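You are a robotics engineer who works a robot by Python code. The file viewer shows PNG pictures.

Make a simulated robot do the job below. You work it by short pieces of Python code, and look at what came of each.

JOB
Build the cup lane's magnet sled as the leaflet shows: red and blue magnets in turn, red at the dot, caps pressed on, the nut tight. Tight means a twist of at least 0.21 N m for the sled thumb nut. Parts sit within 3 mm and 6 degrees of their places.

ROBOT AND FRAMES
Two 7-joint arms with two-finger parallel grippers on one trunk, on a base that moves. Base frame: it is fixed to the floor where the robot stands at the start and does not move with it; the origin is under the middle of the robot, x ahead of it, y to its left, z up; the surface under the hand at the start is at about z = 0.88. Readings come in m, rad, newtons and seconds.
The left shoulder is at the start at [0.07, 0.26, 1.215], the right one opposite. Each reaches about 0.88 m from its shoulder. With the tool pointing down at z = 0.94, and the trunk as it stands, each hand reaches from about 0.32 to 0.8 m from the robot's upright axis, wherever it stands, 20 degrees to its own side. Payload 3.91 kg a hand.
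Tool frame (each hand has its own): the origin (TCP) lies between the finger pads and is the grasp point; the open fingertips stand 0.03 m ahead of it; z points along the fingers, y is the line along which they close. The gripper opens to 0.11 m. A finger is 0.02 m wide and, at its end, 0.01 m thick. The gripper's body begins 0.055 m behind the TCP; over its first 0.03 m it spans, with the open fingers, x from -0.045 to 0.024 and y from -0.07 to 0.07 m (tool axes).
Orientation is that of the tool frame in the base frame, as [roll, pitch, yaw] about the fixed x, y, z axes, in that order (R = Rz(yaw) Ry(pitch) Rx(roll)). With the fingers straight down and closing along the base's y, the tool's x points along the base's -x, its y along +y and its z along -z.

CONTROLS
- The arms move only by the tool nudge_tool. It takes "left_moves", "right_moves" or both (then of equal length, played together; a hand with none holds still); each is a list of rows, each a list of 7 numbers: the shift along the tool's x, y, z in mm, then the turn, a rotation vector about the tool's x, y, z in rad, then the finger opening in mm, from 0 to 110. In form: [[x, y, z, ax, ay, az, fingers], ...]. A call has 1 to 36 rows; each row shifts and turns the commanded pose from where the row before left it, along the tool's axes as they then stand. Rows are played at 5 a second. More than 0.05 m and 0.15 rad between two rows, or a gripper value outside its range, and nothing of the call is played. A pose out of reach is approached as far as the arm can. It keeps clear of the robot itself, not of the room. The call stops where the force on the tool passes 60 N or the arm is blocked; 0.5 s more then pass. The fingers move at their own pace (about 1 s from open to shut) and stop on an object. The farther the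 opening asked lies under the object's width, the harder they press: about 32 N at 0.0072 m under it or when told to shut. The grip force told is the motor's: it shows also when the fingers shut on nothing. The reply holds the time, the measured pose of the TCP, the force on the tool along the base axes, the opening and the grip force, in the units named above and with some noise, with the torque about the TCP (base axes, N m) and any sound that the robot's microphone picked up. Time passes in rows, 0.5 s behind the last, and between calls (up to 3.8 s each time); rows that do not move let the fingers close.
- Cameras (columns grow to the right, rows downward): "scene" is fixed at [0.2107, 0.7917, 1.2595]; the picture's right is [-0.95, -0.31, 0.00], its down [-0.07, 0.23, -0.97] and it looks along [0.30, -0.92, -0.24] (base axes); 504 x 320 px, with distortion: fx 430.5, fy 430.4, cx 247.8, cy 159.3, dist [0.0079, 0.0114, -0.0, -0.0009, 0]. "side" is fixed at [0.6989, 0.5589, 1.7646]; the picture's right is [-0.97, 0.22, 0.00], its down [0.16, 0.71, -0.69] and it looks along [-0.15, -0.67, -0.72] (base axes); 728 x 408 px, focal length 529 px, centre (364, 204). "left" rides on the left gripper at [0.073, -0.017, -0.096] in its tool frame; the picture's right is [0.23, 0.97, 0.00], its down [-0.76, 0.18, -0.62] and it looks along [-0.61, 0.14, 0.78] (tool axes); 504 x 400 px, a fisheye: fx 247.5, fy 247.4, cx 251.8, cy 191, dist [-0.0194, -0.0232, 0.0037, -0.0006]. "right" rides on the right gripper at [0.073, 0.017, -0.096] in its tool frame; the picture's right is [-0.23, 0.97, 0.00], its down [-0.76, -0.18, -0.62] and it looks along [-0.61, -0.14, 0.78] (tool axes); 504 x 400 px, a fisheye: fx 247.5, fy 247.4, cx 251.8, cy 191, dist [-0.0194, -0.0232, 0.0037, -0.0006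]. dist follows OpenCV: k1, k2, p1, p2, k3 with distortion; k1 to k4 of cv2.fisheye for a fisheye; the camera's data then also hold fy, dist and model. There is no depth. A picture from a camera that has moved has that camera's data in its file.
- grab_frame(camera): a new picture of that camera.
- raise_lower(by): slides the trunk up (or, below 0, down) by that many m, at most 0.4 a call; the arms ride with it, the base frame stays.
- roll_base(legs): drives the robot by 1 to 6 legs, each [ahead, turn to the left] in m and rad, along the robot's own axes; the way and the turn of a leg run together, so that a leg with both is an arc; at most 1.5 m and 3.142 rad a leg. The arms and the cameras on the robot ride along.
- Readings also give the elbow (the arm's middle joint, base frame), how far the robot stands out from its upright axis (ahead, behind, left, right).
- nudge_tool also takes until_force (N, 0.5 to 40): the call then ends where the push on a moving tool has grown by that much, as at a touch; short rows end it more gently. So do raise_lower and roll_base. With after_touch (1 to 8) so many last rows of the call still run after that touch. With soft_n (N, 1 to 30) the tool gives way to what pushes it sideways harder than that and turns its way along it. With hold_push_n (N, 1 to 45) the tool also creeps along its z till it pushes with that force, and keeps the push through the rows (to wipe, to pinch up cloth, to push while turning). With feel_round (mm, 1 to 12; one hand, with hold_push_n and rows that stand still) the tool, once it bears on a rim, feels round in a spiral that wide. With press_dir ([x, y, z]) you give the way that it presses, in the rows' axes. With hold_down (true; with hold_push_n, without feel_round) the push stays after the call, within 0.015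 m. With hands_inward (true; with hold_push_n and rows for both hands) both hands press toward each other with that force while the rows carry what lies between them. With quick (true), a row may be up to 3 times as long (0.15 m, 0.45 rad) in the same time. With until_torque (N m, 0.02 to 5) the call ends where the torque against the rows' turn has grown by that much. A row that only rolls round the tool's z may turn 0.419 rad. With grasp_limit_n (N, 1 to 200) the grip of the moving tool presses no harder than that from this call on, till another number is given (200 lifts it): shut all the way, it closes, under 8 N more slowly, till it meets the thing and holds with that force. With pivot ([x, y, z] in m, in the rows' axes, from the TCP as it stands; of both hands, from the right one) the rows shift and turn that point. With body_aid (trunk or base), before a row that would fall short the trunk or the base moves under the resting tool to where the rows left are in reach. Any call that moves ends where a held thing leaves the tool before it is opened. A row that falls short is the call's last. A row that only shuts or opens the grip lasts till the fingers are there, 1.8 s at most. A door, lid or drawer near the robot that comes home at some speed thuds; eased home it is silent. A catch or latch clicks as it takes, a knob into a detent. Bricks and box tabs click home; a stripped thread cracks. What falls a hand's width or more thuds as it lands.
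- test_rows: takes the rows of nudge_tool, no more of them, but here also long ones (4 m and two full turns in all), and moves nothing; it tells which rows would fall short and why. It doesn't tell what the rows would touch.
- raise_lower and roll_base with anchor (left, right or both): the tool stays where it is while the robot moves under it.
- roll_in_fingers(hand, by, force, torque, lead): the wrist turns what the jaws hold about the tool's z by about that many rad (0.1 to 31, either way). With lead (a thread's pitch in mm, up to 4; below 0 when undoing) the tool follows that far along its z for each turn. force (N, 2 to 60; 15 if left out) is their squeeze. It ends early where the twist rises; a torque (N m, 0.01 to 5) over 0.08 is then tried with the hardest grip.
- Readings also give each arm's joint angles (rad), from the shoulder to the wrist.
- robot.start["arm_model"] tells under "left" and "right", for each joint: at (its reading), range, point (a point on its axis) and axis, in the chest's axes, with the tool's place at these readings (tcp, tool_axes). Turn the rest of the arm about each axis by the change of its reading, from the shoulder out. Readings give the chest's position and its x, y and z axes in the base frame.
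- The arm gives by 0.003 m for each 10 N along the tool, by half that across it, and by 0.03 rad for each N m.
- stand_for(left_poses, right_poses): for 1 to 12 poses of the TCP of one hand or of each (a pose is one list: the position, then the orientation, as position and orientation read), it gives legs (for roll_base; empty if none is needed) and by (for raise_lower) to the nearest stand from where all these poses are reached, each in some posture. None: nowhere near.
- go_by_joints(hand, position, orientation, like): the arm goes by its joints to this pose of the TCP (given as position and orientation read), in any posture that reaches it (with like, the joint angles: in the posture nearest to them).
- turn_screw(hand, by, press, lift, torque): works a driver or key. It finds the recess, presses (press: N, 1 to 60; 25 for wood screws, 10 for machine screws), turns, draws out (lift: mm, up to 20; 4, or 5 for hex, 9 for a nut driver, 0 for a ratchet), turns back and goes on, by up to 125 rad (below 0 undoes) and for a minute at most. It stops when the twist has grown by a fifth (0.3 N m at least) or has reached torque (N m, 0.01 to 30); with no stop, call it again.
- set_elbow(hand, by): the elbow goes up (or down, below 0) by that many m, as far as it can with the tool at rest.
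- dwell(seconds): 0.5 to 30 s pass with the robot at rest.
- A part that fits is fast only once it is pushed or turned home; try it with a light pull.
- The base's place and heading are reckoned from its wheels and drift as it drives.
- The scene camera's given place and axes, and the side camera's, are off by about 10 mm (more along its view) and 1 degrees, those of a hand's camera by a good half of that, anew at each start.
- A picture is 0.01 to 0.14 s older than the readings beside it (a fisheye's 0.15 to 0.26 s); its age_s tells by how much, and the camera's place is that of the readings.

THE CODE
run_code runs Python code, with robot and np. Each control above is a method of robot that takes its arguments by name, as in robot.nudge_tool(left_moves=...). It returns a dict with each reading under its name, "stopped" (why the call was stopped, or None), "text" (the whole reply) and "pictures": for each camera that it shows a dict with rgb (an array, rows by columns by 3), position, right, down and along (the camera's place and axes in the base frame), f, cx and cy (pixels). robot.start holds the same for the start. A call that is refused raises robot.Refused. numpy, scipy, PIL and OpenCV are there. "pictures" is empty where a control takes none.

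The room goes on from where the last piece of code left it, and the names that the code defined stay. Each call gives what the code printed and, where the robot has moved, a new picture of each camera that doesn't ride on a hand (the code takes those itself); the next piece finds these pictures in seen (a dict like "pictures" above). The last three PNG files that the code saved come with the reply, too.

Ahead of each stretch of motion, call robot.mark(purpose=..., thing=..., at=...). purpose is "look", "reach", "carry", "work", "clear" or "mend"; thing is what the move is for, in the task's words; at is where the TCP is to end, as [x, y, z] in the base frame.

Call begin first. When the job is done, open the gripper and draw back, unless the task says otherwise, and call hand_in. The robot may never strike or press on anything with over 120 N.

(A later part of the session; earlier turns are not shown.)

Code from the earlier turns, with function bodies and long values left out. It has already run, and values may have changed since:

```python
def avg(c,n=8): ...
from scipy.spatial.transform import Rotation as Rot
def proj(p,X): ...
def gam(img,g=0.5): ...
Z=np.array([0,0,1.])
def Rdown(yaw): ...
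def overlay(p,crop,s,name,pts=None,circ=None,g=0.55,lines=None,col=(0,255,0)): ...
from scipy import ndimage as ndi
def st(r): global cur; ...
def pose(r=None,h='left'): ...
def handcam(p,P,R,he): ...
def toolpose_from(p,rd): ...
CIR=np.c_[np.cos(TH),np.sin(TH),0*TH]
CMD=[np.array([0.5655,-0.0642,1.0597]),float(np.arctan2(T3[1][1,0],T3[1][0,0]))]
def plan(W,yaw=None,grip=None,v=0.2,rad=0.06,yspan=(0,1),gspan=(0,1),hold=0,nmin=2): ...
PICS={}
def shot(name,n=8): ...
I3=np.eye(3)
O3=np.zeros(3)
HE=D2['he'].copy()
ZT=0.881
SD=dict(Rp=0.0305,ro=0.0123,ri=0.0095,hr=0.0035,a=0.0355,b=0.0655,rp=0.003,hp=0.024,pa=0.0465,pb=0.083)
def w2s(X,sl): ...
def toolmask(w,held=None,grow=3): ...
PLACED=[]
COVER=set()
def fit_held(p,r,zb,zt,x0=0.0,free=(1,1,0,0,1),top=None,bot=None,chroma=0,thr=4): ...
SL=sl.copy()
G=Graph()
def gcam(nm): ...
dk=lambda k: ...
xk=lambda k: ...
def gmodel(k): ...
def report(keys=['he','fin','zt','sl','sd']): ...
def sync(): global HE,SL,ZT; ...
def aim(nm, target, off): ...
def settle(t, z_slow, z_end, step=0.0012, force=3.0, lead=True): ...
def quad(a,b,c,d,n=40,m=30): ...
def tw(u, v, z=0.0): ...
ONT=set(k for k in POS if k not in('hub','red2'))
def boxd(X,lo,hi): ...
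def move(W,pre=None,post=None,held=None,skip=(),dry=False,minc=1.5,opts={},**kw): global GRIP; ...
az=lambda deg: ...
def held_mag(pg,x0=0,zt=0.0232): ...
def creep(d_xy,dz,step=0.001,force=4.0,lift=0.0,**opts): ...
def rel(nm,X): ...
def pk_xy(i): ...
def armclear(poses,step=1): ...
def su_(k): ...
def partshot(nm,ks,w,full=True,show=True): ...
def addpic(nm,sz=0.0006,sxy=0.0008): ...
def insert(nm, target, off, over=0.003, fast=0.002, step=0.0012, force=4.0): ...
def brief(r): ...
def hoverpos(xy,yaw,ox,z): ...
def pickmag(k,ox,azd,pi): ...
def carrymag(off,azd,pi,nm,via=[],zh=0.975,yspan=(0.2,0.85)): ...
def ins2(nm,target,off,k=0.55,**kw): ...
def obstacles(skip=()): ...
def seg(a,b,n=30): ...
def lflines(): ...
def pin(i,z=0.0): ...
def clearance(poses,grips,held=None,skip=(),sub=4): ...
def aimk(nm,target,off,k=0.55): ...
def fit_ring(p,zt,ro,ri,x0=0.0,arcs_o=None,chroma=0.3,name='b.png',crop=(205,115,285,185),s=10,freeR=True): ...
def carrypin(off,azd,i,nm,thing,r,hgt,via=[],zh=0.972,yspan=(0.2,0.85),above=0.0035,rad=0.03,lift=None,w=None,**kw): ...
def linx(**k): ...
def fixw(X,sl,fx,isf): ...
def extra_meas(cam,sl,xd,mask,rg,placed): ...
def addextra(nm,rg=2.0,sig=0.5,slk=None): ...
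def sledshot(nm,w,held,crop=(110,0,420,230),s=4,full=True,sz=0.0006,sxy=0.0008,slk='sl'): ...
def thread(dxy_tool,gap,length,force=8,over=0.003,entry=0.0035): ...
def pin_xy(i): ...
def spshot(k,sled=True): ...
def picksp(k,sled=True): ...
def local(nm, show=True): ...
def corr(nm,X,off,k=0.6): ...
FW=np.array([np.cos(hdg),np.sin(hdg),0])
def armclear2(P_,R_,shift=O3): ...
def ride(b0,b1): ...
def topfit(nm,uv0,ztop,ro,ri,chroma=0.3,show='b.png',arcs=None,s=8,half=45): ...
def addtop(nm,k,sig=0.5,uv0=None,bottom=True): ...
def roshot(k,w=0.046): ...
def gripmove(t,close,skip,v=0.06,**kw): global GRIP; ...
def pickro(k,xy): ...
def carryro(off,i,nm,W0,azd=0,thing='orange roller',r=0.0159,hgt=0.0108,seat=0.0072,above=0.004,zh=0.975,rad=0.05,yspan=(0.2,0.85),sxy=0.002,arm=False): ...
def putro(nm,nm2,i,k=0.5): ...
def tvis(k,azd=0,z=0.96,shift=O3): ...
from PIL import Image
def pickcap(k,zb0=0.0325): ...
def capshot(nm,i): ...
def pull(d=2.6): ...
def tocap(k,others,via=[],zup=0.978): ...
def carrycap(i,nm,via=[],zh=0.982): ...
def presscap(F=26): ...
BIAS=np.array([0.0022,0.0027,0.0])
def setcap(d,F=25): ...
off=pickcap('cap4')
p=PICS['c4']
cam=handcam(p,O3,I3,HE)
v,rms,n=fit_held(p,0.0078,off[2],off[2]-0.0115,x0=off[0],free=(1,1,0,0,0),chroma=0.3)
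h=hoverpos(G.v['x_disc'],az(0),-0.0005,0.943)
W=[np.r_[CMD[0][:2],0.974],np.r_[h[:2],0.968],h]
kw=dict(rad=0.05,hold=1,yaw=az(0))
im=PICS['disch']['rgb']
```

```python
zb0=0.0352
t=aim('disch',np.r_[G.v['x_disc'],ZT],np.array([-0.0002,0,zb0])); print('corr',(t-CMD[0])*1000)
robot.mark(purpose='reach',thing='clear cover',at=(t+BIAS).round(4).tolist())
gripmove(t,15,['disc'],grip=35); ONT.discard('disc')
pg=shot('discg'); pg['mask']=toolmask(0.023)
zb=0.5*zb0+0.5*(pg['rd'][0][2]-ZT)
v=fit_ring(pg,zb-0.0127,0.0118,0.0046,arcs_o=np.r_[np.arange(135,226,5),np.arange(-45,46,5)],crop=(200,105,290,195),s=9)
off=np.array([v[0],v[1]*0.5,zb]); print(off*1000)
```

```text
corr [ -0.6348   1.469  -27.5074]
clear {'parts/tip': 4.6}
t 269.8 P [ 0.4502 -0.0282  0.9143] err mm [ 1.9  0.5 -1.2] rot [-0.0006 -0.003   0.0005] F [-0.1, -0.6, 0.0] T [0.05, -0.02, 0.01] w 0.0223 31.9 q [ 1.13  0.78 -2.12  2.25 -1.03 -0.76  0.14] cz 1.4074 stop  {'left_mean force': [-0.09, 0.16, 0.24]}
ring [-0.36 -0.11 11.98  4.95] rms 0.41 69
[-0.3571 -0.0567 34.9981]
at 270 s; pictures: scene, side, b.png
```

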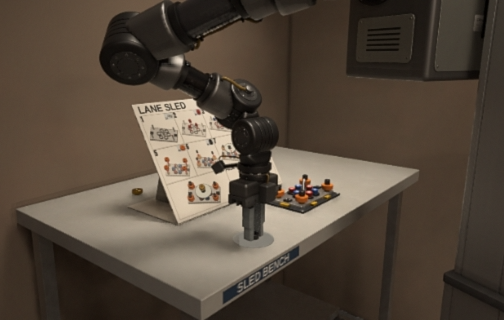

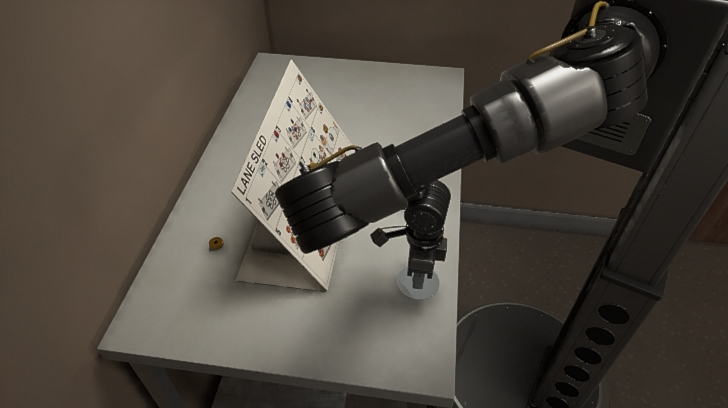

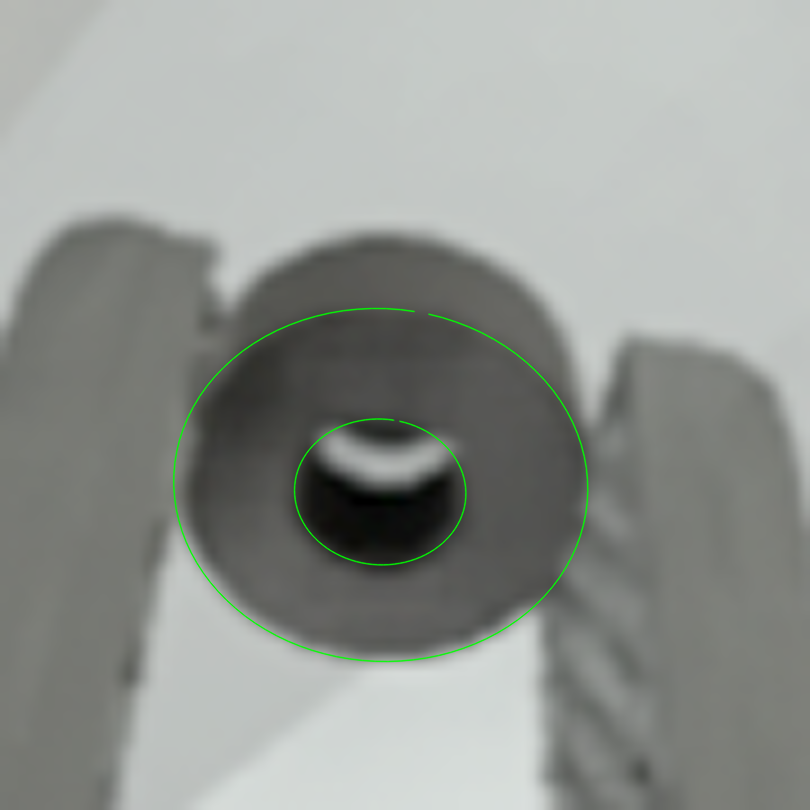

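```python
print(G.v['xd'],SD)
stud=lambda z:np.r_[SL[:2],SL[2]+z]
t=stud(0.045)-Rdown(az(0))@off-BIAS
robot.mark(purpose='carry',thing='clear cover',at=(t+BIAS-Z*0.029).round(4).tolist())
W=[np.r_[CMD[0][:2],0.992],np.r_[t[:2],0.994],t+Z*0.005]; kw=dict(rad=0.05,hold=1,yaw=az(0))
print(armclear(plan(W,**kw)[2],2))
move(W,held=(off[0],0.0445,off[2]-0.003,off[2]),minc=2,**kw)
sledshot('d1',0.023,(off[0],0.012,off[2]-0.0127,off[2]),sxy=0.002,full=False); print('stud top',rel('d1',stud(0.044)),'part',off*1000)
```

```text
[ 0.0608  0.0977 -0.0093 -0.013   0.0087  0.0662  0.0833  0.0041] {'Rp': np.float64(0.03099278072422291), 'ro': np.float64(0.012608226703337515), 'ri': np.float64(0.009864861951876953), 'hr': np.float64(0.004730241293988528), 'a': np.float64(0.035944830682639775), 'b': np.float64(0.06593007586662912), 'rp': np.float64(0.0038868742917093366), 'hp': np.float64(0.025722398243610906), 'pa': np.float64(0.046778947594582544), 'pb': np.float64(0.08386448863307822)}
[(174, 188), (187, 193), (156, 220), (159, 224), (174, 212), (182, 200), (187, 190)]
rows 14 clear {'stud/tip': 12.3, 'stud/held': 5.0} 
t 272.8 P [ 0.3949 -0.3225  0.9768] err mm [ 1.5  0.8 -2.1] rot [-0.0017 -0.0026  0.0005] F [0.3, 0.2, 0.4] T [0.04, 0.02, 0.04] w 0.0223 31.3 q [ 1.39  0.06 -1.95  1.7  -1.21 -0.23  0.44] cz 1.4085 stop  
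d1 dp [ 1.93  2.68 -0.24 -0.46  0.09  0.38] rms 0.85 1.06 n 45 52 sl [ 0.3953 -0.3204  0.8939 -0.3845]
stud top [-0.23 -0.22 40.75] part [-0.3571 -0.0567 34.9981]
at 273 s; pictures: scene, side, a.png
```

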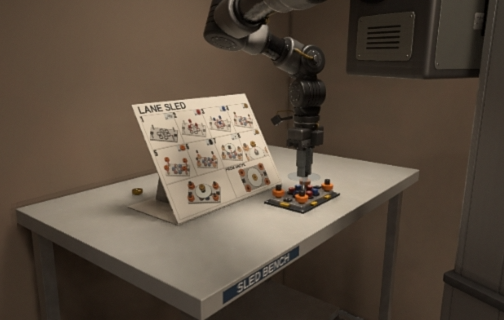

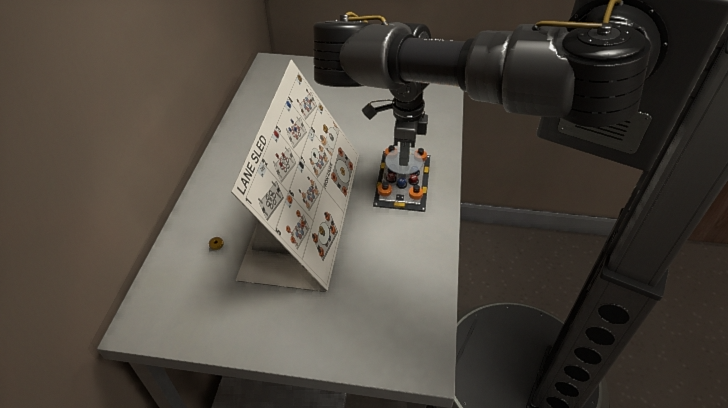

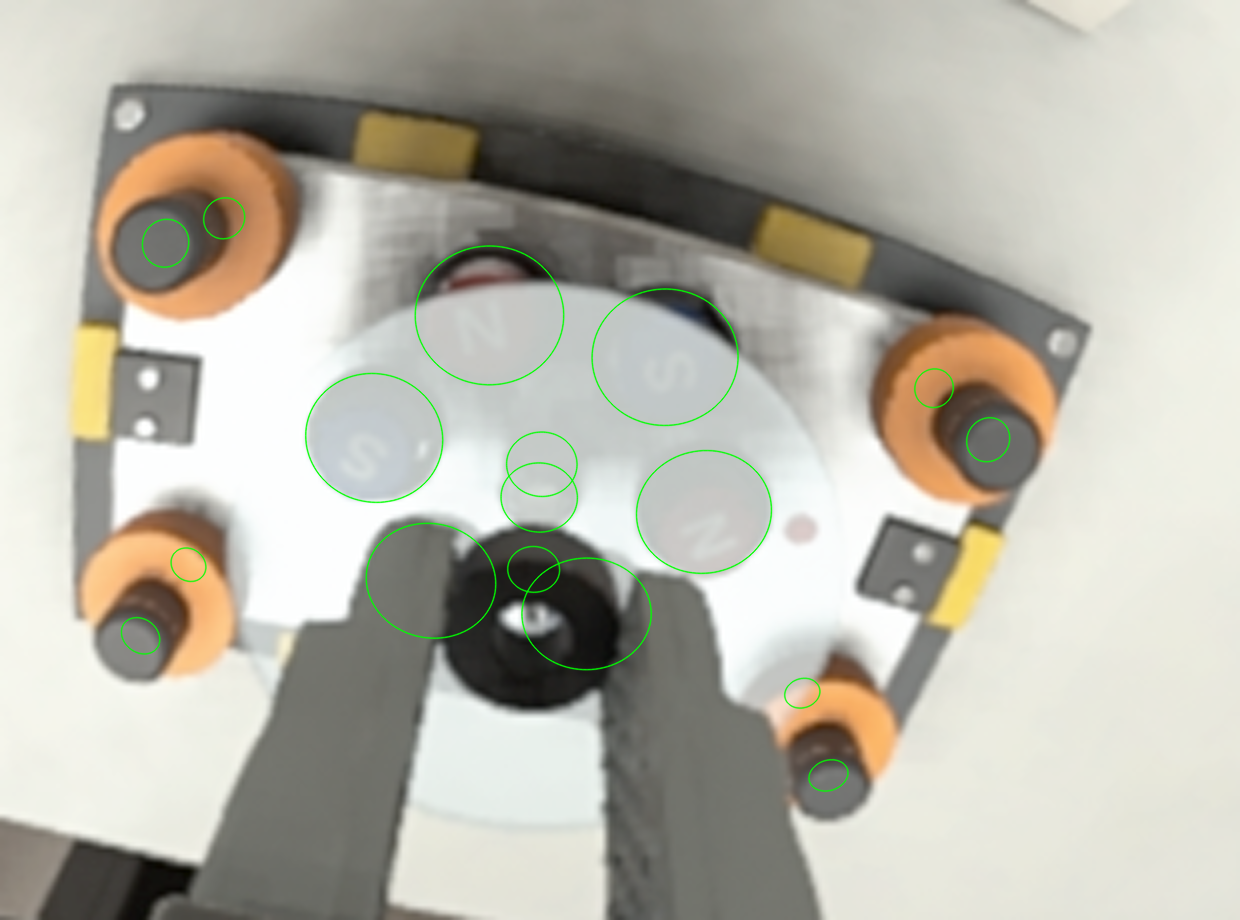

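```python
r=thread(np.array([0.0,-0.0001]),0.0057,0.028,force=7,over=0.004)
sledshot('d2',0.023,(off[0],0.012,off[2]-0.0127,off[2]),sxy=0.002,sz=0.001,full=False); print('collar top',rel('d2',stud(0.016)),'part',off*1000)
im=PICS['d2']['rgb']; Image.fromarray(gam(im[105:205,195:295],0.55).astype(np.uint8)).resize((900,900),Image.BICUBIC).save('c.png')
```

```text
rows 16
t 276.5 P [ 0.3953 -0.3221  0.9451] err mm [1.8 1.1 0. ] rot [-0.0006 -0.003   0.0005] F [0.2, 0.3, 0.0] T [0.03, -0.01, -0.03] w 0.0223 31.6 q [ 1.35  0.04 -2.    1.63 -1.15 -0.25  0.39] cz 1.4069 stop stopped in row 16 (left hand): the force on the tool changed by as much as was asked; the  
d2 dp [ 2.19  1.81 -0.44 -0.12 -0.06  0.87] rms 0.94 1.17 n 27 46 sl [ 0.3953 -0.3204  0.8939 -0.3845]
collar top [-0.77 -0.75 34.75] part [-0.3571 -0.0567 34.9981]
at 276 s; pictures: scene, side, a.png, c.png
```

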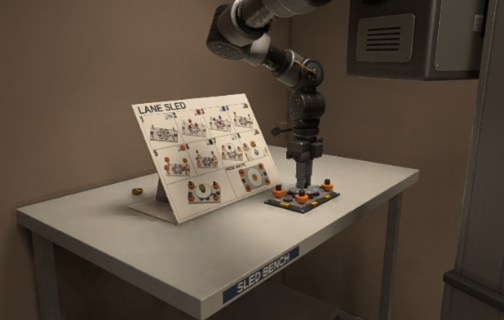

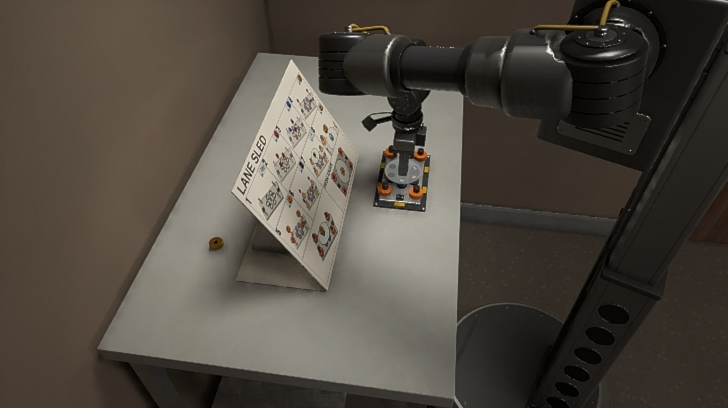

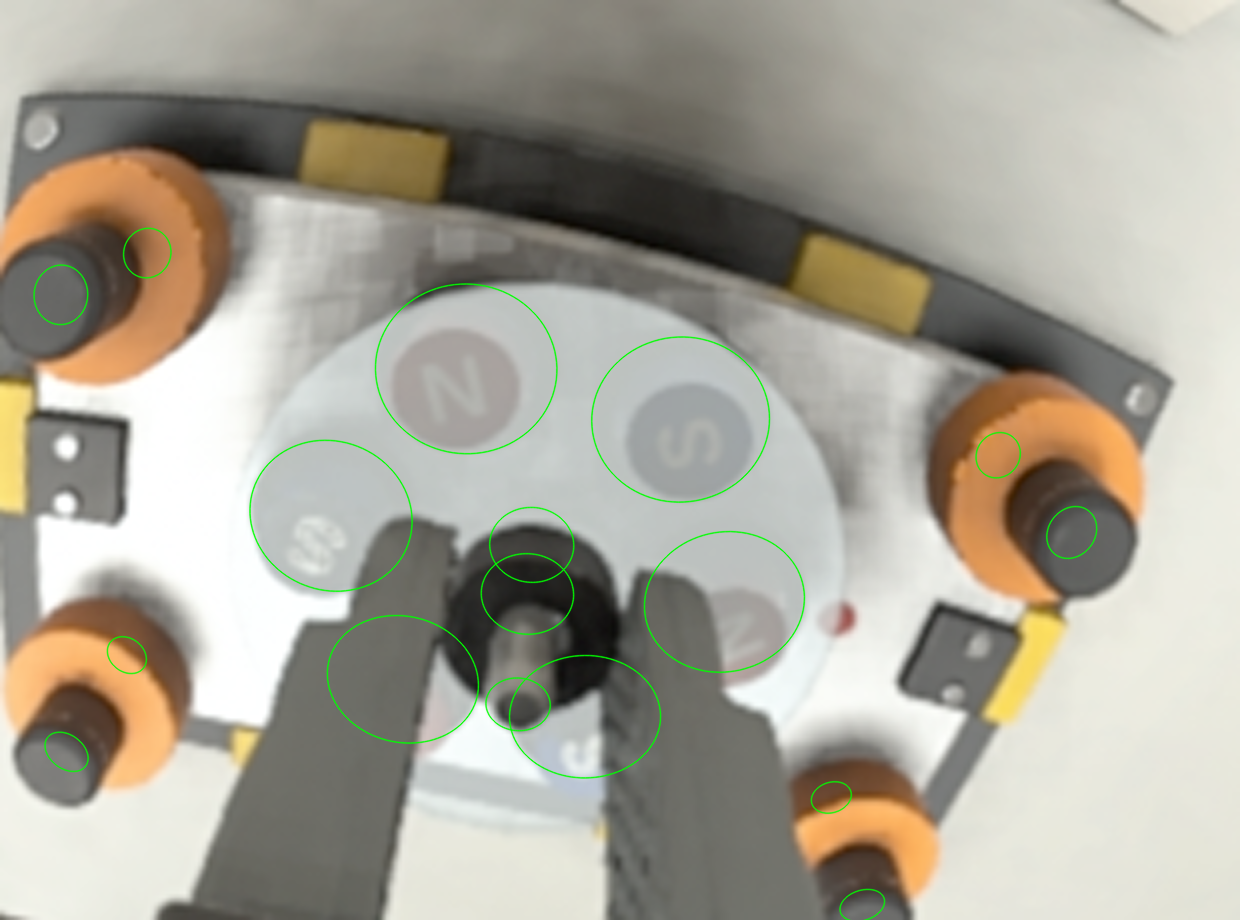

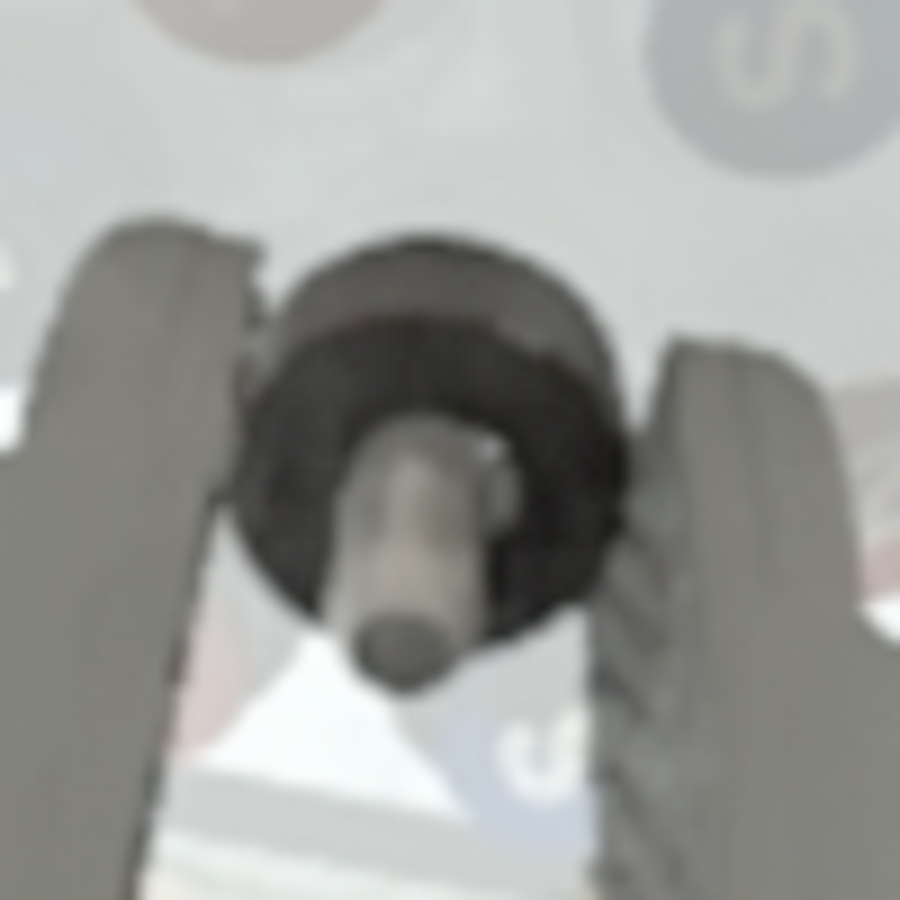

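```python
print(COVER,FW,su_('nut'),cur['robot x, y, heading'])
```

```text
{0, 1, 2, 3} [ 0.7317 -0.6816  0.    ] [0.378  0.2632] [0.0639, -0.0598, -0.755]
at 276 s; pictures: none, as the robot has not moved
```

```python
PLACED.append((0.0,0.0,0.0445,0.016,0.019)); PLACED.append((0.0,0.0,0.0118,0.019,0.029))
W=[np.r_[CMD[0][:2],0.99],tw(0.03,0.33,0.99),tw(0.10,0.465,0.995),tw(0.24,0.485,1.0)]
kw=dict(rad=0.05,yaw=az(0),v=0.22)
print(armclear(plan(W,**kw)[2],2))
robot.mark(purpose='reach',thing='sled thumb nut',at=np.r_[G.v['x_nut'],ZT+0.032].round(4).tolist())
move(W,pre=33,grip=46,gspan=(0.4,0.9),**kw)
b0=np.array(cur['robot x, y, heading']); r=st(robot.roll_base(legs=[[0.11,0.0]])); b1=np.array(r['robot x, y, heading']); ride(b0,b1); print(b0,b1); brief(r)
print(w2s(CMD[0]) if True else '')
```

```text
[(172, 177), (177, 192), (168, 186), (178, 179), (172, 172), (153, 153), (144, 144), (113, 113), (99, 99)]
rows 19 clear {'stud/tip': 8.1, 'placed/tip': 4.7} 
t 280.9 P [0.8033 0.0428 1.0015] err mm [3.6 3.7 1.5] rot [-0.0017  0.0028  0.0005] F [0.1, -0.3, -0.1] T [-0.03, -0.02, -0.03] w 0.0455 0.0 q [ 1.55  1.11 -2.09  1.35 -1.03  0.1  -0.92] cz 1.4026 stop  
[ 0.0639 -0.0597 -0.755 ] [ 0.1432 -0.1336 -0.75  ]
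t 282.8 P [ 0.8806 -0.0335  1.002 ] err mm [ 2.1 -2.4  2. ] rot [ 0.0002  0.0021 -0.0065] F [-0.1, 0.2, -0.3] T [-0.02, -0.01, 0.01] w 0.0455 0.0 q [ 1.55  1.11 -2.09  1.36 -1.03  0.1  -0.92] cz 1.4021 stop  
Traceback (most recent call last):
  File "code125", line 8, in <module>
    print(w2s(CMD[0]) if True else '')
          ~~~^^^^^^^^
TypeError: w2s() missing 1 required positional argument: 'sl'
at 283 s; pictures: scene, side
```

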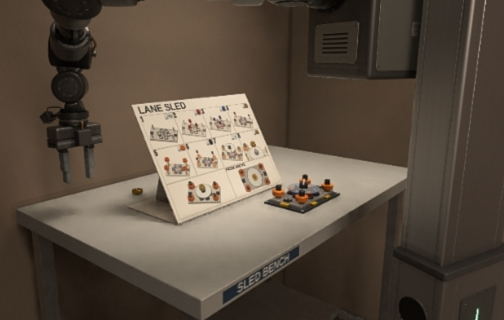

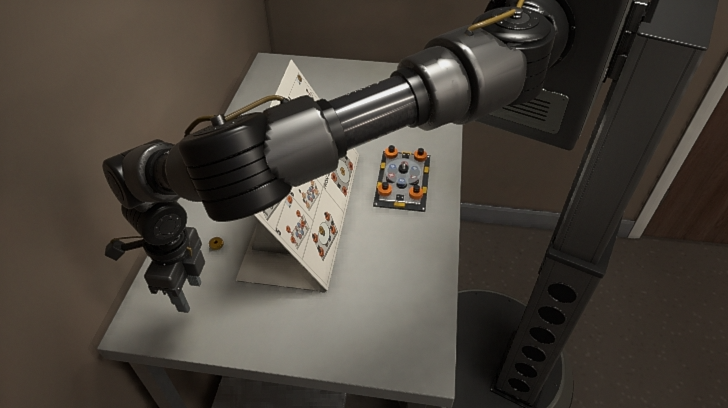

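```python
g=robot.grab_frame(camera='left'); print({k:v for k,v in g.items() if k not in('pictures','text')})
pc=[toolpose_from(robot.grab_frame(camera='left')['pictures']['left'],cur) for _ in range(6)]
Pm=np.mean([p[0] for p in pc],0); print(Pm,(Pm-CMD[0])*1000,[Rot.from_matrix(p[1]@Rdown(CMD[1]).T).as_rotvec().round(4) for p in pc])
print(w2s(CMD[0],SL))
```

```text
{'stopped': None, 'taken': ''}
[ 0.8809 -0.0335  1.0023] [ 2.336  -2.3896  2.3078] [array([-0.0002,  0.0012, -0.006 ]), array([-0.0002,  0.0012, -0.006 ]), array([-0.0002,  0.0012, -0.006 ]), array([-0.0002,  0.0012, -0.006 ]), array([-0.0002,  0.0012, -0.006 ]), array([-0.0002,  0.0012, -0.006 ])]
[0.3394 0.4495 0.1061]
at 283 s; pictures: none, as the robot has not moved
```

```python
print(cur['chest axes'],cur['chest position'])
BIAS=np.array([0.001,0.0,0.0])
u,vv=su_('nut'); h=hoverpos(G.v['x_nut'],az(0),-0.0005,0.94)
W=[tw(0.378,0.39,1.0),tw(0.378,vv+0.008,0.992),h]; kw=dict(rad=0.04,hold=1,yaw=az(0),v=0.16)
print(armclear(plan(W,**kw)[2],1))
move(W,dry=True,**kw)
Wg=W[:-1]+[np.r_[h[:2],0.911]]; print(armclear(plan(Wg,**kw)[2],1)); move(Wg,dry=True,skip=['nut'],**kw)
```

```text
[[0.7285, -0.6851, -0.0004], [0.6851, 0.7285, -0.0002], [0.0004, -0.0001, 1.0]] [0.1428, -0.1353, 1.4021]
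[(82, 82), (78, 78), (75, 75), (72, 72), (70, 70), (69, 69), (68, 68), (64, 64), (58, 61), (55, 60), (54, 60), (54, 60)]
rows 12 clear {} 
[(82, 82), (78, 78), (75, 75), (72, 72), (70, 70), (69, 69), (68, 68), (64, 64), (57, 61), (51, 57), (44, 47), (41, 43), (41, 43)]
rows 13 clear {}
at 283 s; pictures: scene, side
```

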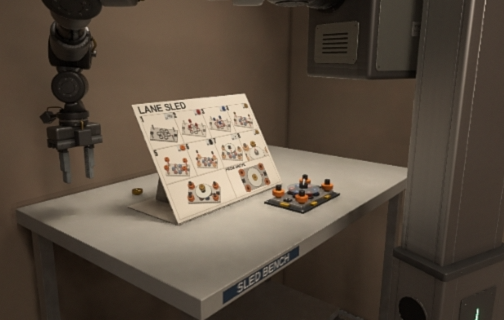

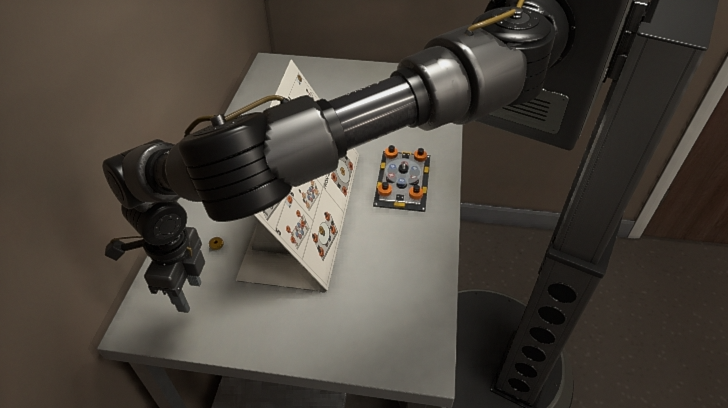

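```python
ride(b1,np.r_[b1[:2],b0[2]]); print((pose(cur)[0]-CMD[0])*1000)
BIAS=np.array([0.001,0.0015,0.0]); h=hoverpos(G.v['x_nut'],az(0),-0.0005,0.94)
W=[tw(0.378,0.39,1.0),tw(0.378,vv+0.008,0.992),h]
move(W,**kw); print(cur['robot x, y, heading'])
p=shot('nuth'); p['mask']=toolmask(0.046); addpic('nuth',0.0007,0.002)
overlay(gcam('nuth'),(195,90,295,190),9,'a.png',lines=np.split(gmodel('nut'),2),g=0.7)
Image.fromarray(gam(p['rgb'][100:175,207:282],0.6).astype(np.uint8)).resize((900,900),Image.BICUBIC).save('c.png')
```

```text
[1.5677 1.2864 2.    ]
rows 12 clear {} 
t 285.4 P [ 0.8454 -0.219   0.9413] err mm [1.5 1.  1.3] rot [-0.0005  0.0002 -0.0015] F [-0.3, 0.2, -0.2] T [0.01, -0.02, 0.0] w 0.0455 0.0 q [ 1.37  0.68 -2.    1.13 -1.01  0.08 -0.69] cz 1.4033 stop  
[0.1429, -0.1333, -0.75]
at 285 s; pictures: scene, side, a.png, c.png
```

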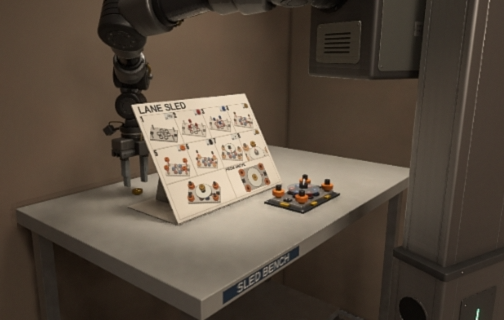

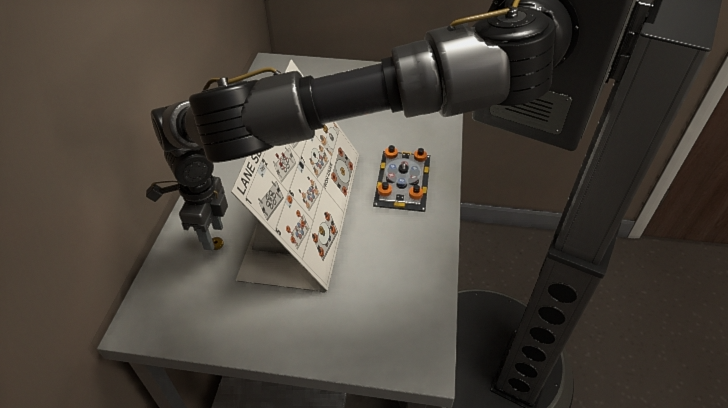

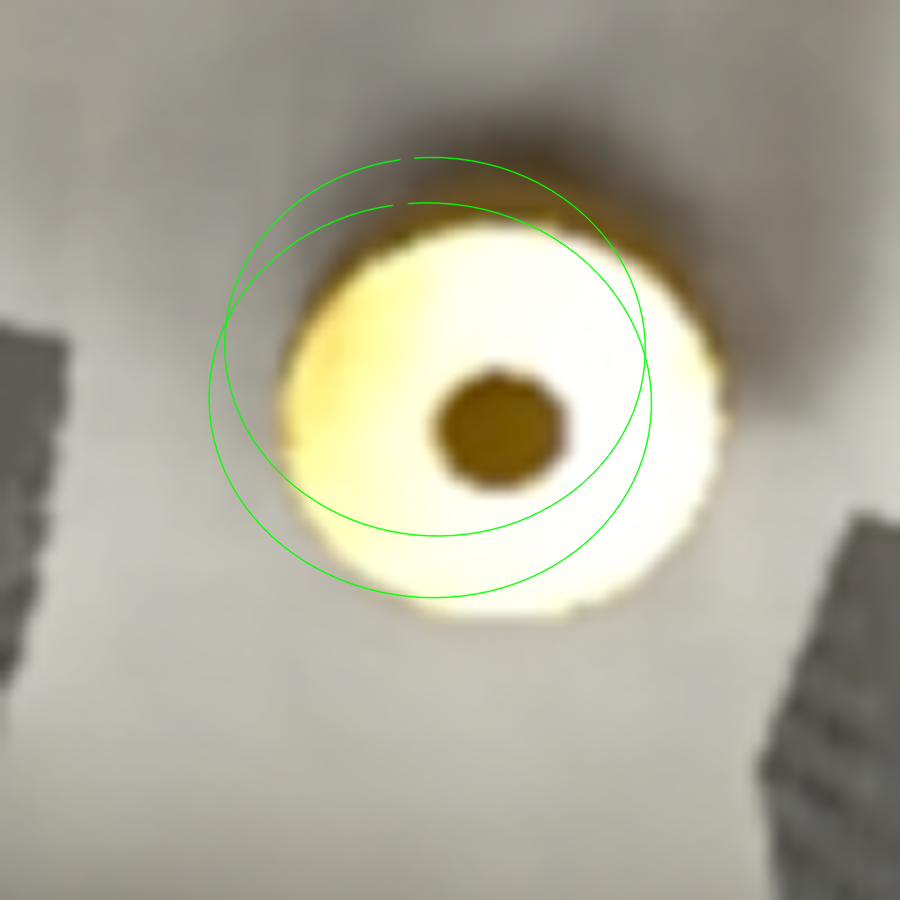

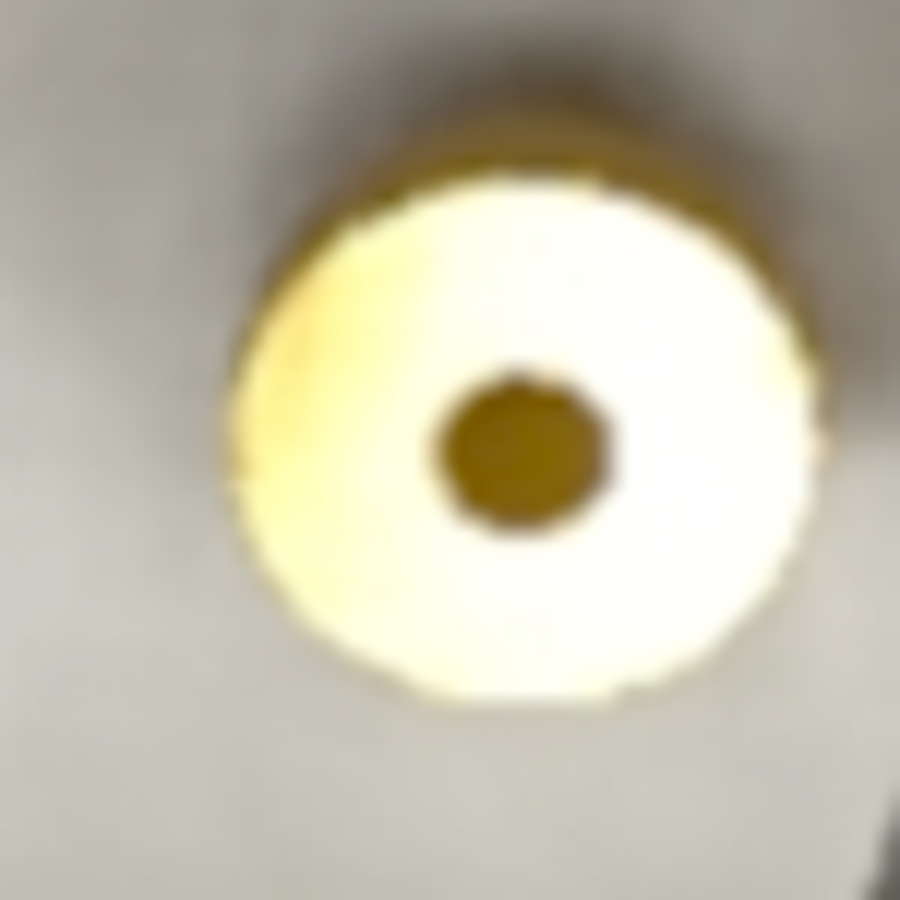

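```python
print(G.v['h_nut'],G.v['d_nut'])
v=topfit('nuth',(195+502/9-0.5,90+428/9-0.5),ZT+0.0093,0.0153,0.0045); xy=v[:2]
print('moved by',(xy-G.v['x_nut'])*1000,'rel',rel('nuth',np.r_[xy,ZT]),G.v['p_nuth']*1000)
t=aim('nuth',np.r_[xy,ZT],np.array([0,0,0.0316])); print('corr',(t-CMD[0])*1000)
```

```text
[0.0045] [0.0153 0.     0.0093]
top nuth [ 0.842 -0.223] [15.15  4.67] rms 0.18 75
moved by [-2.4277 -4.6889] rel [-1.11  4.3  60.99] [0.7795 0.6193 0.9199 0.     0.     0.    ]
corr [ -2.6584  -3.5943 -29.3896]
at 285 s; pictures: b.png
```

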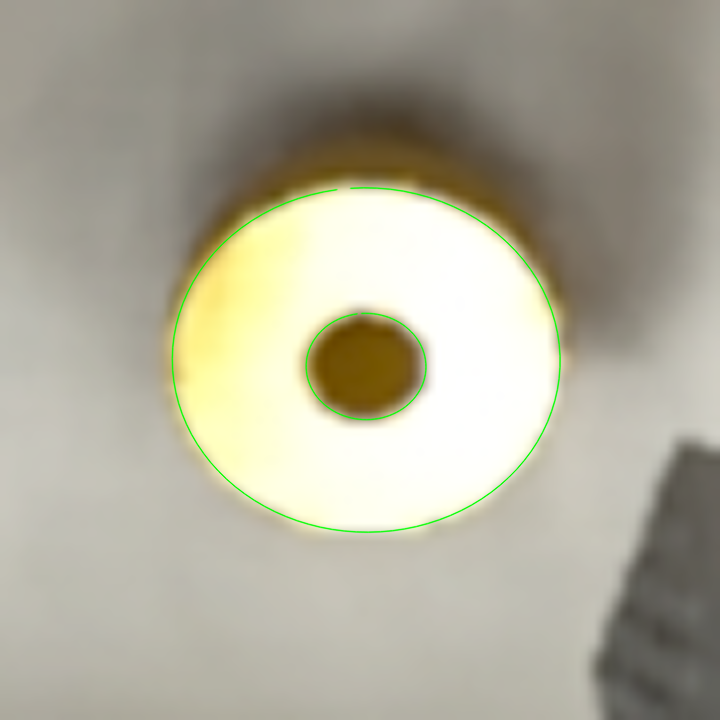

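```python
Xn=np.r_[G.v['x_nut'],ZT+0.005]; tiles=[]
for nm,p in PICS.items():
    try:
        cam=gcam(nm) if 'p_'+nm in G.v else None
        if cam is None: continue
        d=np.linalg.norm(cam['position']-Xn); uv=proj(cam,Xn)[0]
        if d<0.36 and 30<uv[0]<474 and 25<uv[1]<260 and np.hypot(uv[0]-252,uv[1]-191)<255 and (Xn-cam['position'])@cam['along']>0:
            x,y=uv.astype(int); hh=int(min(y,max(16,6.5/d))); tiles.append((nm,d,Image.fromarray(gam(p['rgb'][y-hh:y+hh,max(0,x-hh):x+hh],0.7).astype(np.uint8)).resize((360,360),Image.BICUBIC)))
    except Exception as e: pass
print([(t[0],round(t[1],3)) for t in tiles])
tiles=sorted(tiles,key=lambda t:t[1])[:8]
c=Image.new('RGB',(1440,720))
for i,t_ in enumerate(tiles): c.paste(t_[2],(360*(i%4),360*(i//4)))
c.save('a.png')
s=avg('scene',10)['rgb']; sd=avg('side',10)['rgb']
c=Image.new('RGB',(1500,600)); c.paste(Image.fromarray(gam(s[175:205,122:152],0.6).astype(np.uint8)).resize((600,600),Image.BICUBIC),(0,0)); c.paste(Image.fromarray(gam(s[150:210,180:270],0.7).astype(np.uint8)).resize((900,600),Image.BICUBIC),(600,0)); c.save('c.png')
im=PICS['nuth']['rgb'][125:150,238:263].astype(float); Image.fromarray(np.clip((im-20)*2.2,0,255).astype(np.uint8)).resize((600,600),Image.NEAREST).save('b.png')
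```

```text
[('sp4h', np.float64(0.172)), ('sp4g', np.float64(0.145)), ('ro4h', np.float64(0.212)), ('nuth', np.float64(0.159))]
at 285 s; pictures: a.png, c.png, b.png
```

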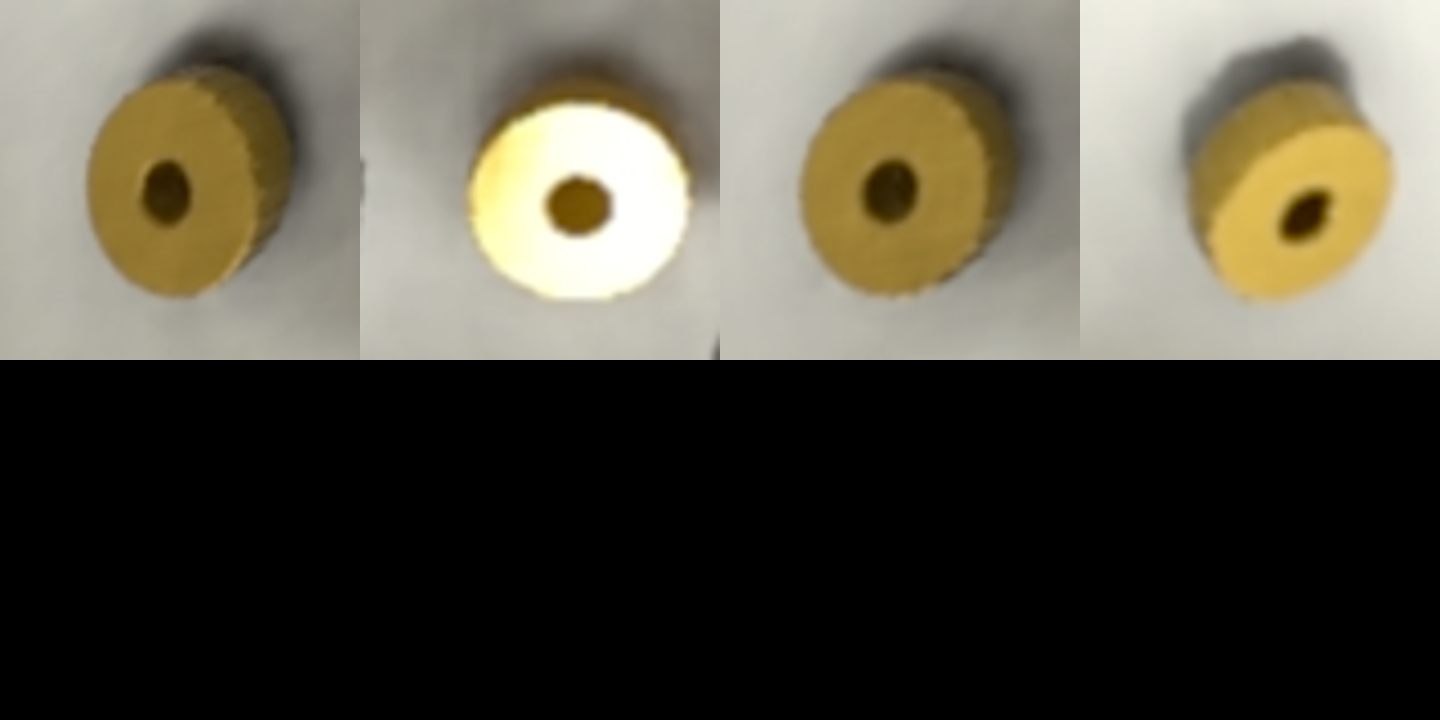

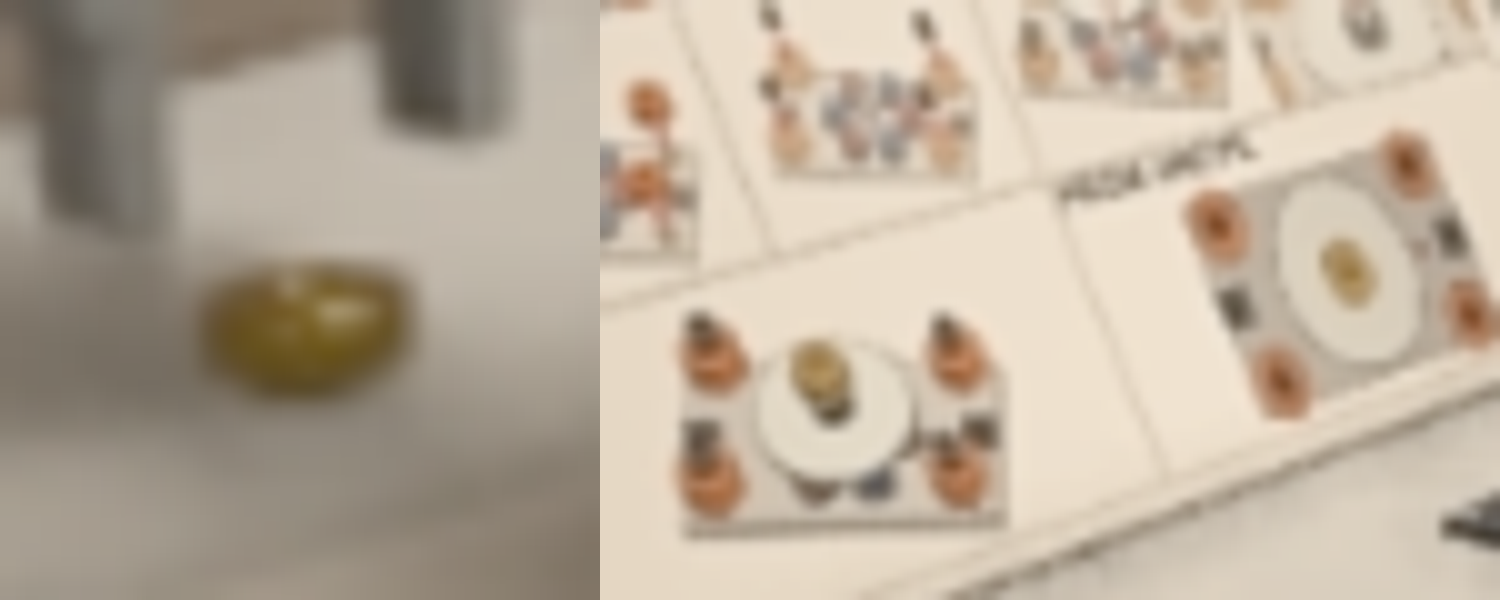

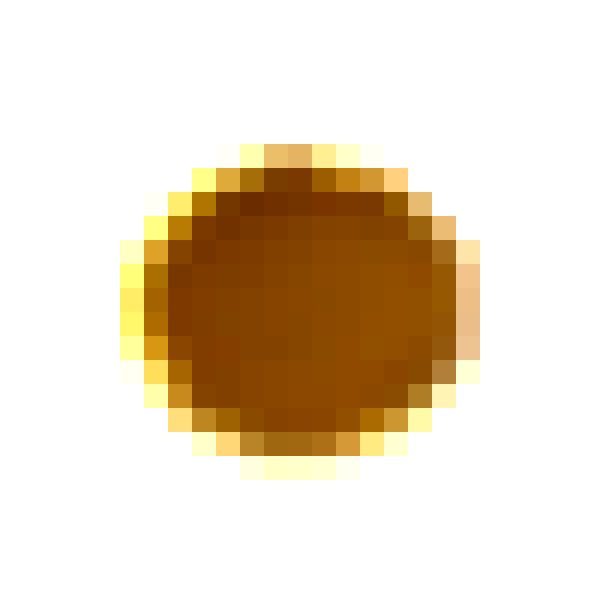

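```python
names=['sp4h','sp4g','ro4h','nuth']; cs={}
for nm in names:
    cam=gcam(nm); p=PICS[nm]; uv=proj(cam,np.r_[G.v['x_nut'],ZT+0.0093])[0]
    if nm=='nuth': uv=np.array([250.3,137.0])
    x0,y0=np.round(uv).astype(int)-8; w_=ndi.gaussian_filter(p['rgb'][y0:y0+17,x0:x0+17,0].astype(float),2); iy,ix=np.unravel_index(w_.argmin(),w_.shape)
    if 'mask' not in p: p['mask']=np.zeros((400,504),bool)
    v=topfit(nm,(x0+ix,y0+iy),ZT+0.0093,0.0153,0.0045,show=None); X=np.r_[v[:2],ZT+0.0093]; d=X-cam['position']; cs[nm]=(cam['position'],d/np.linalg.norm(d),v[2]/np.linalg.norm(d),v[3]/np.linalg.norm(d)); print(nm,cam['position'],cs[nm][1])
def tri(ns):
    A_=sum(np.eye(3)-np.outer(cs[n][1],cs[n][1]) for n in ns); b_=sum((np.eye(3)-np.outer(cs[n][1],cs[n][1]))@cs[n][0] for n in ns); X=np.linalg.solve(A_,b_)
    print(ns,X,'h',(X[2]-ZT)*1000,'res',[round(float(np.linalg.norm(np.cross(X-cs[n][0],cs[n][1])))*1000,2) for n in ns],'r',[round(float(cs[n][2]*np.linalg.norm(X-cs[n][0]))*1000,2) for n in ns],[round(float(cs[n][3]*np.linalg.norm(X-cs[n][0]))*1000,2) for n in ns]); return X
tri(names[:3]); tri(names); tri(['sp4h','ro4h']); tri(['sp4h','sp4g'])
```

```text
top sp4h [ 0.8445 -0.2183] [15.28  4.56] rms 0.22 74
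sp4h [ 0.8477 -0.307   1.0327] [-0.0189  0.526  -0.8503]
top sp4g [ 0.8444 -0.2183] [15.33  4.48] rms 0.24 73
sp4g [ 0.8511 -0.3078  0.9992] [-0.047   0.6303 -0.7749]
top ro4h [ 0.8418 -0.2242] [15.05  4.37] rms 0.16 72
ro4h [ 0.9623 -0.1153  1.028 ] [-0.5644 -0.5095 -0.6495]
top nuth [ 0.842 -0.223] [15.15  4.67] rms 0.18 75
nuth [ 0.9101 -0.2341  1.0285] [-0.438   0.072  -0.8961]
['sp4h', 'sp4g', 'ro4h'] [ 0.8447 -0.2211  0.893 ] h 13.065931531222708 res [0.43, 0.24, 0.3] r [14.85, 14.82, 14.65] [4.44, 4.33, 4.26]
['sp4h', 'sp4g', 'ro4h', 'nuth'] [ 0.8446 -0.2219  0.8934] h 13.478294491053866 res [0.88, 0.19, 0.87, 1.46] r [14.78, 14.73, 14.67, 14.69] [4.41, 4.31, 4.26, 4.53]
['sp4h', 'ro4h'] [ 0.8448 -0.221   0.8932] h 13.263177802994242 res [0.33, 0.33] r [14.84, 14.63] [4.43, 4.25]
['sp4h', 'sp4g'] [ 0.8445 -0.2183  0.8892] h 9.230529390985343 res [0.03, 0.03] r [15.28, 15.34] [4.56, 4.49]
at 285 s; pictures: none, as the robot has not moved
```

```python
c=Image.new('RGB',(1500,1000))
for j,nm in enumerate(['ro4h','sp4g','nuth']):
    cam=gcam(nm); zt=ZT+0.0135; X=cs[nm][0]+cs[nm][1]*(zt-cs[nm][0][2])/cs[nm][1][2]; u0=proj(cam,X-Z*0.005)[0].astype(int); hh=32 if nm!='ro4h' else 24
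    for i,Ls in enumerate([[],[X+0.0147*CIR,X-Z*0.0095+0.0147*CIR,X-Z*0.0135+0.0147*CIR]]):
        overlay(cam,(u0[0]-hh,u0[1]-hh,u0[0]+hh,u0[1]+hh),8,'t.png',lines=Ls,g=0.55); c.paste(Image.open('t.png').resize((500,500),Image.BICUBIC),(500*j,500*i))
import os; os.remove('t.png'); c.save('a.png')
```

```text
at 285 s; pictures: a.png
```

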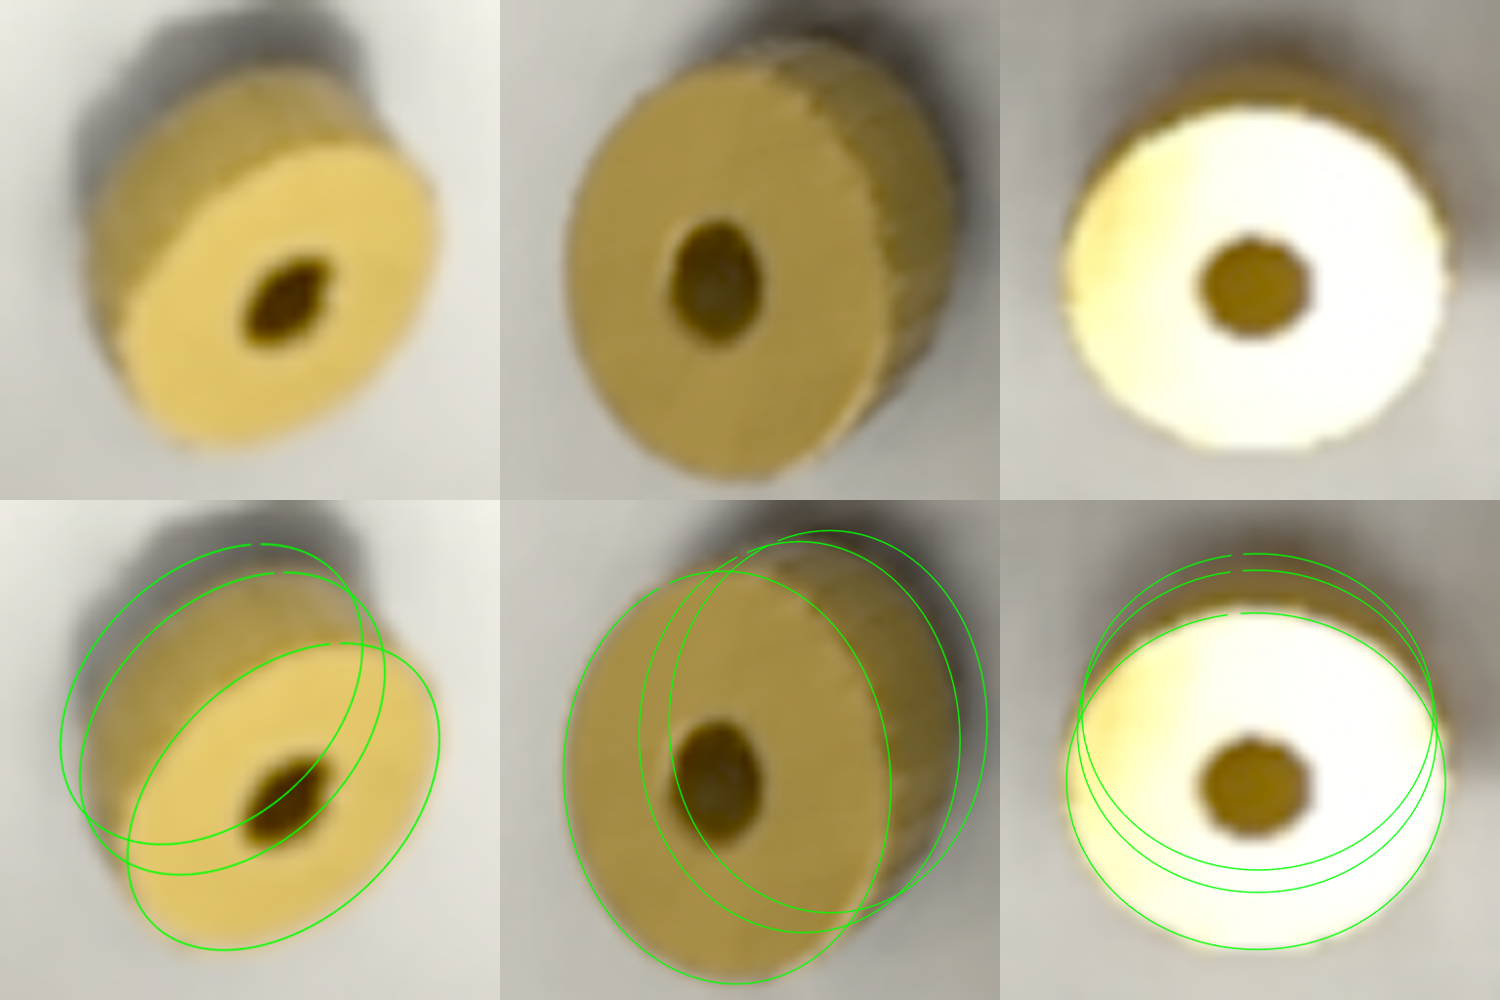

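```python
HN=0.0137
v=topfit('nuth',(250.3,137.0),ZT+HN,0.0147,0.0044,show=None); xy=v[:2]; print('rel',rel('nuth',np.r_[xy,ZT]))
zb0=0.0328
t=aim('nuth',np.r_[xy,ZT],np.array([0,0,zb0])); print('corr',(t-CMD[0])*1000)
robot.mark(purpose='reach',thing='sled thumb nut',at=(t+BIAS).round(4).tolist())
gripmove(t,20,['nut'],grip=41); ONT.discard('nut')
pg=shot('nutg'); pg['mask']=toolmask(0.029)
zb=0.5*zb0+0.5*(pg['rd'][0][2]-ZT)
v=fit_ring(pg,zb-HN,0.0147,0.0043,arcs_o=np.r_[np.arange(130,231,5),np.arange(-45,46,5)],crop=(195,105,295,200),s=8)
off=np.array([v[0],v[1]*0.5,zb]); print(off*1000)
```

```text
top nuth [ 0.8442 -0.2233] [14.67  4.52] rms 0.18 75
rel [ 1.01  3.82 60.99]
corr [ -0.5076  -3.9465 -28.1896]
clear {}
t 287.2 P [ 0.8449 -0.2228  0.9134] err mm [1.5 1.1 1.6] rot [-0.0005  0.0002 -0.0015] F [0.9, -0.2, -0.5] T [-0.01, -0.01, 0.01] w 0.0285 27.9 q [ 1.32  0.63 -2.    1.04 -0.96  0.1  -0.72] cz 1.4033 stop  {'left_mean force': [0.59, -0.19, 0.43]}
ring [-0.29 -0.04 14.66  4.61] rms 0.17 76
[-0.2892 -0.0223 33.2413]
at 287 s; pictures: scene, side, b.png
```

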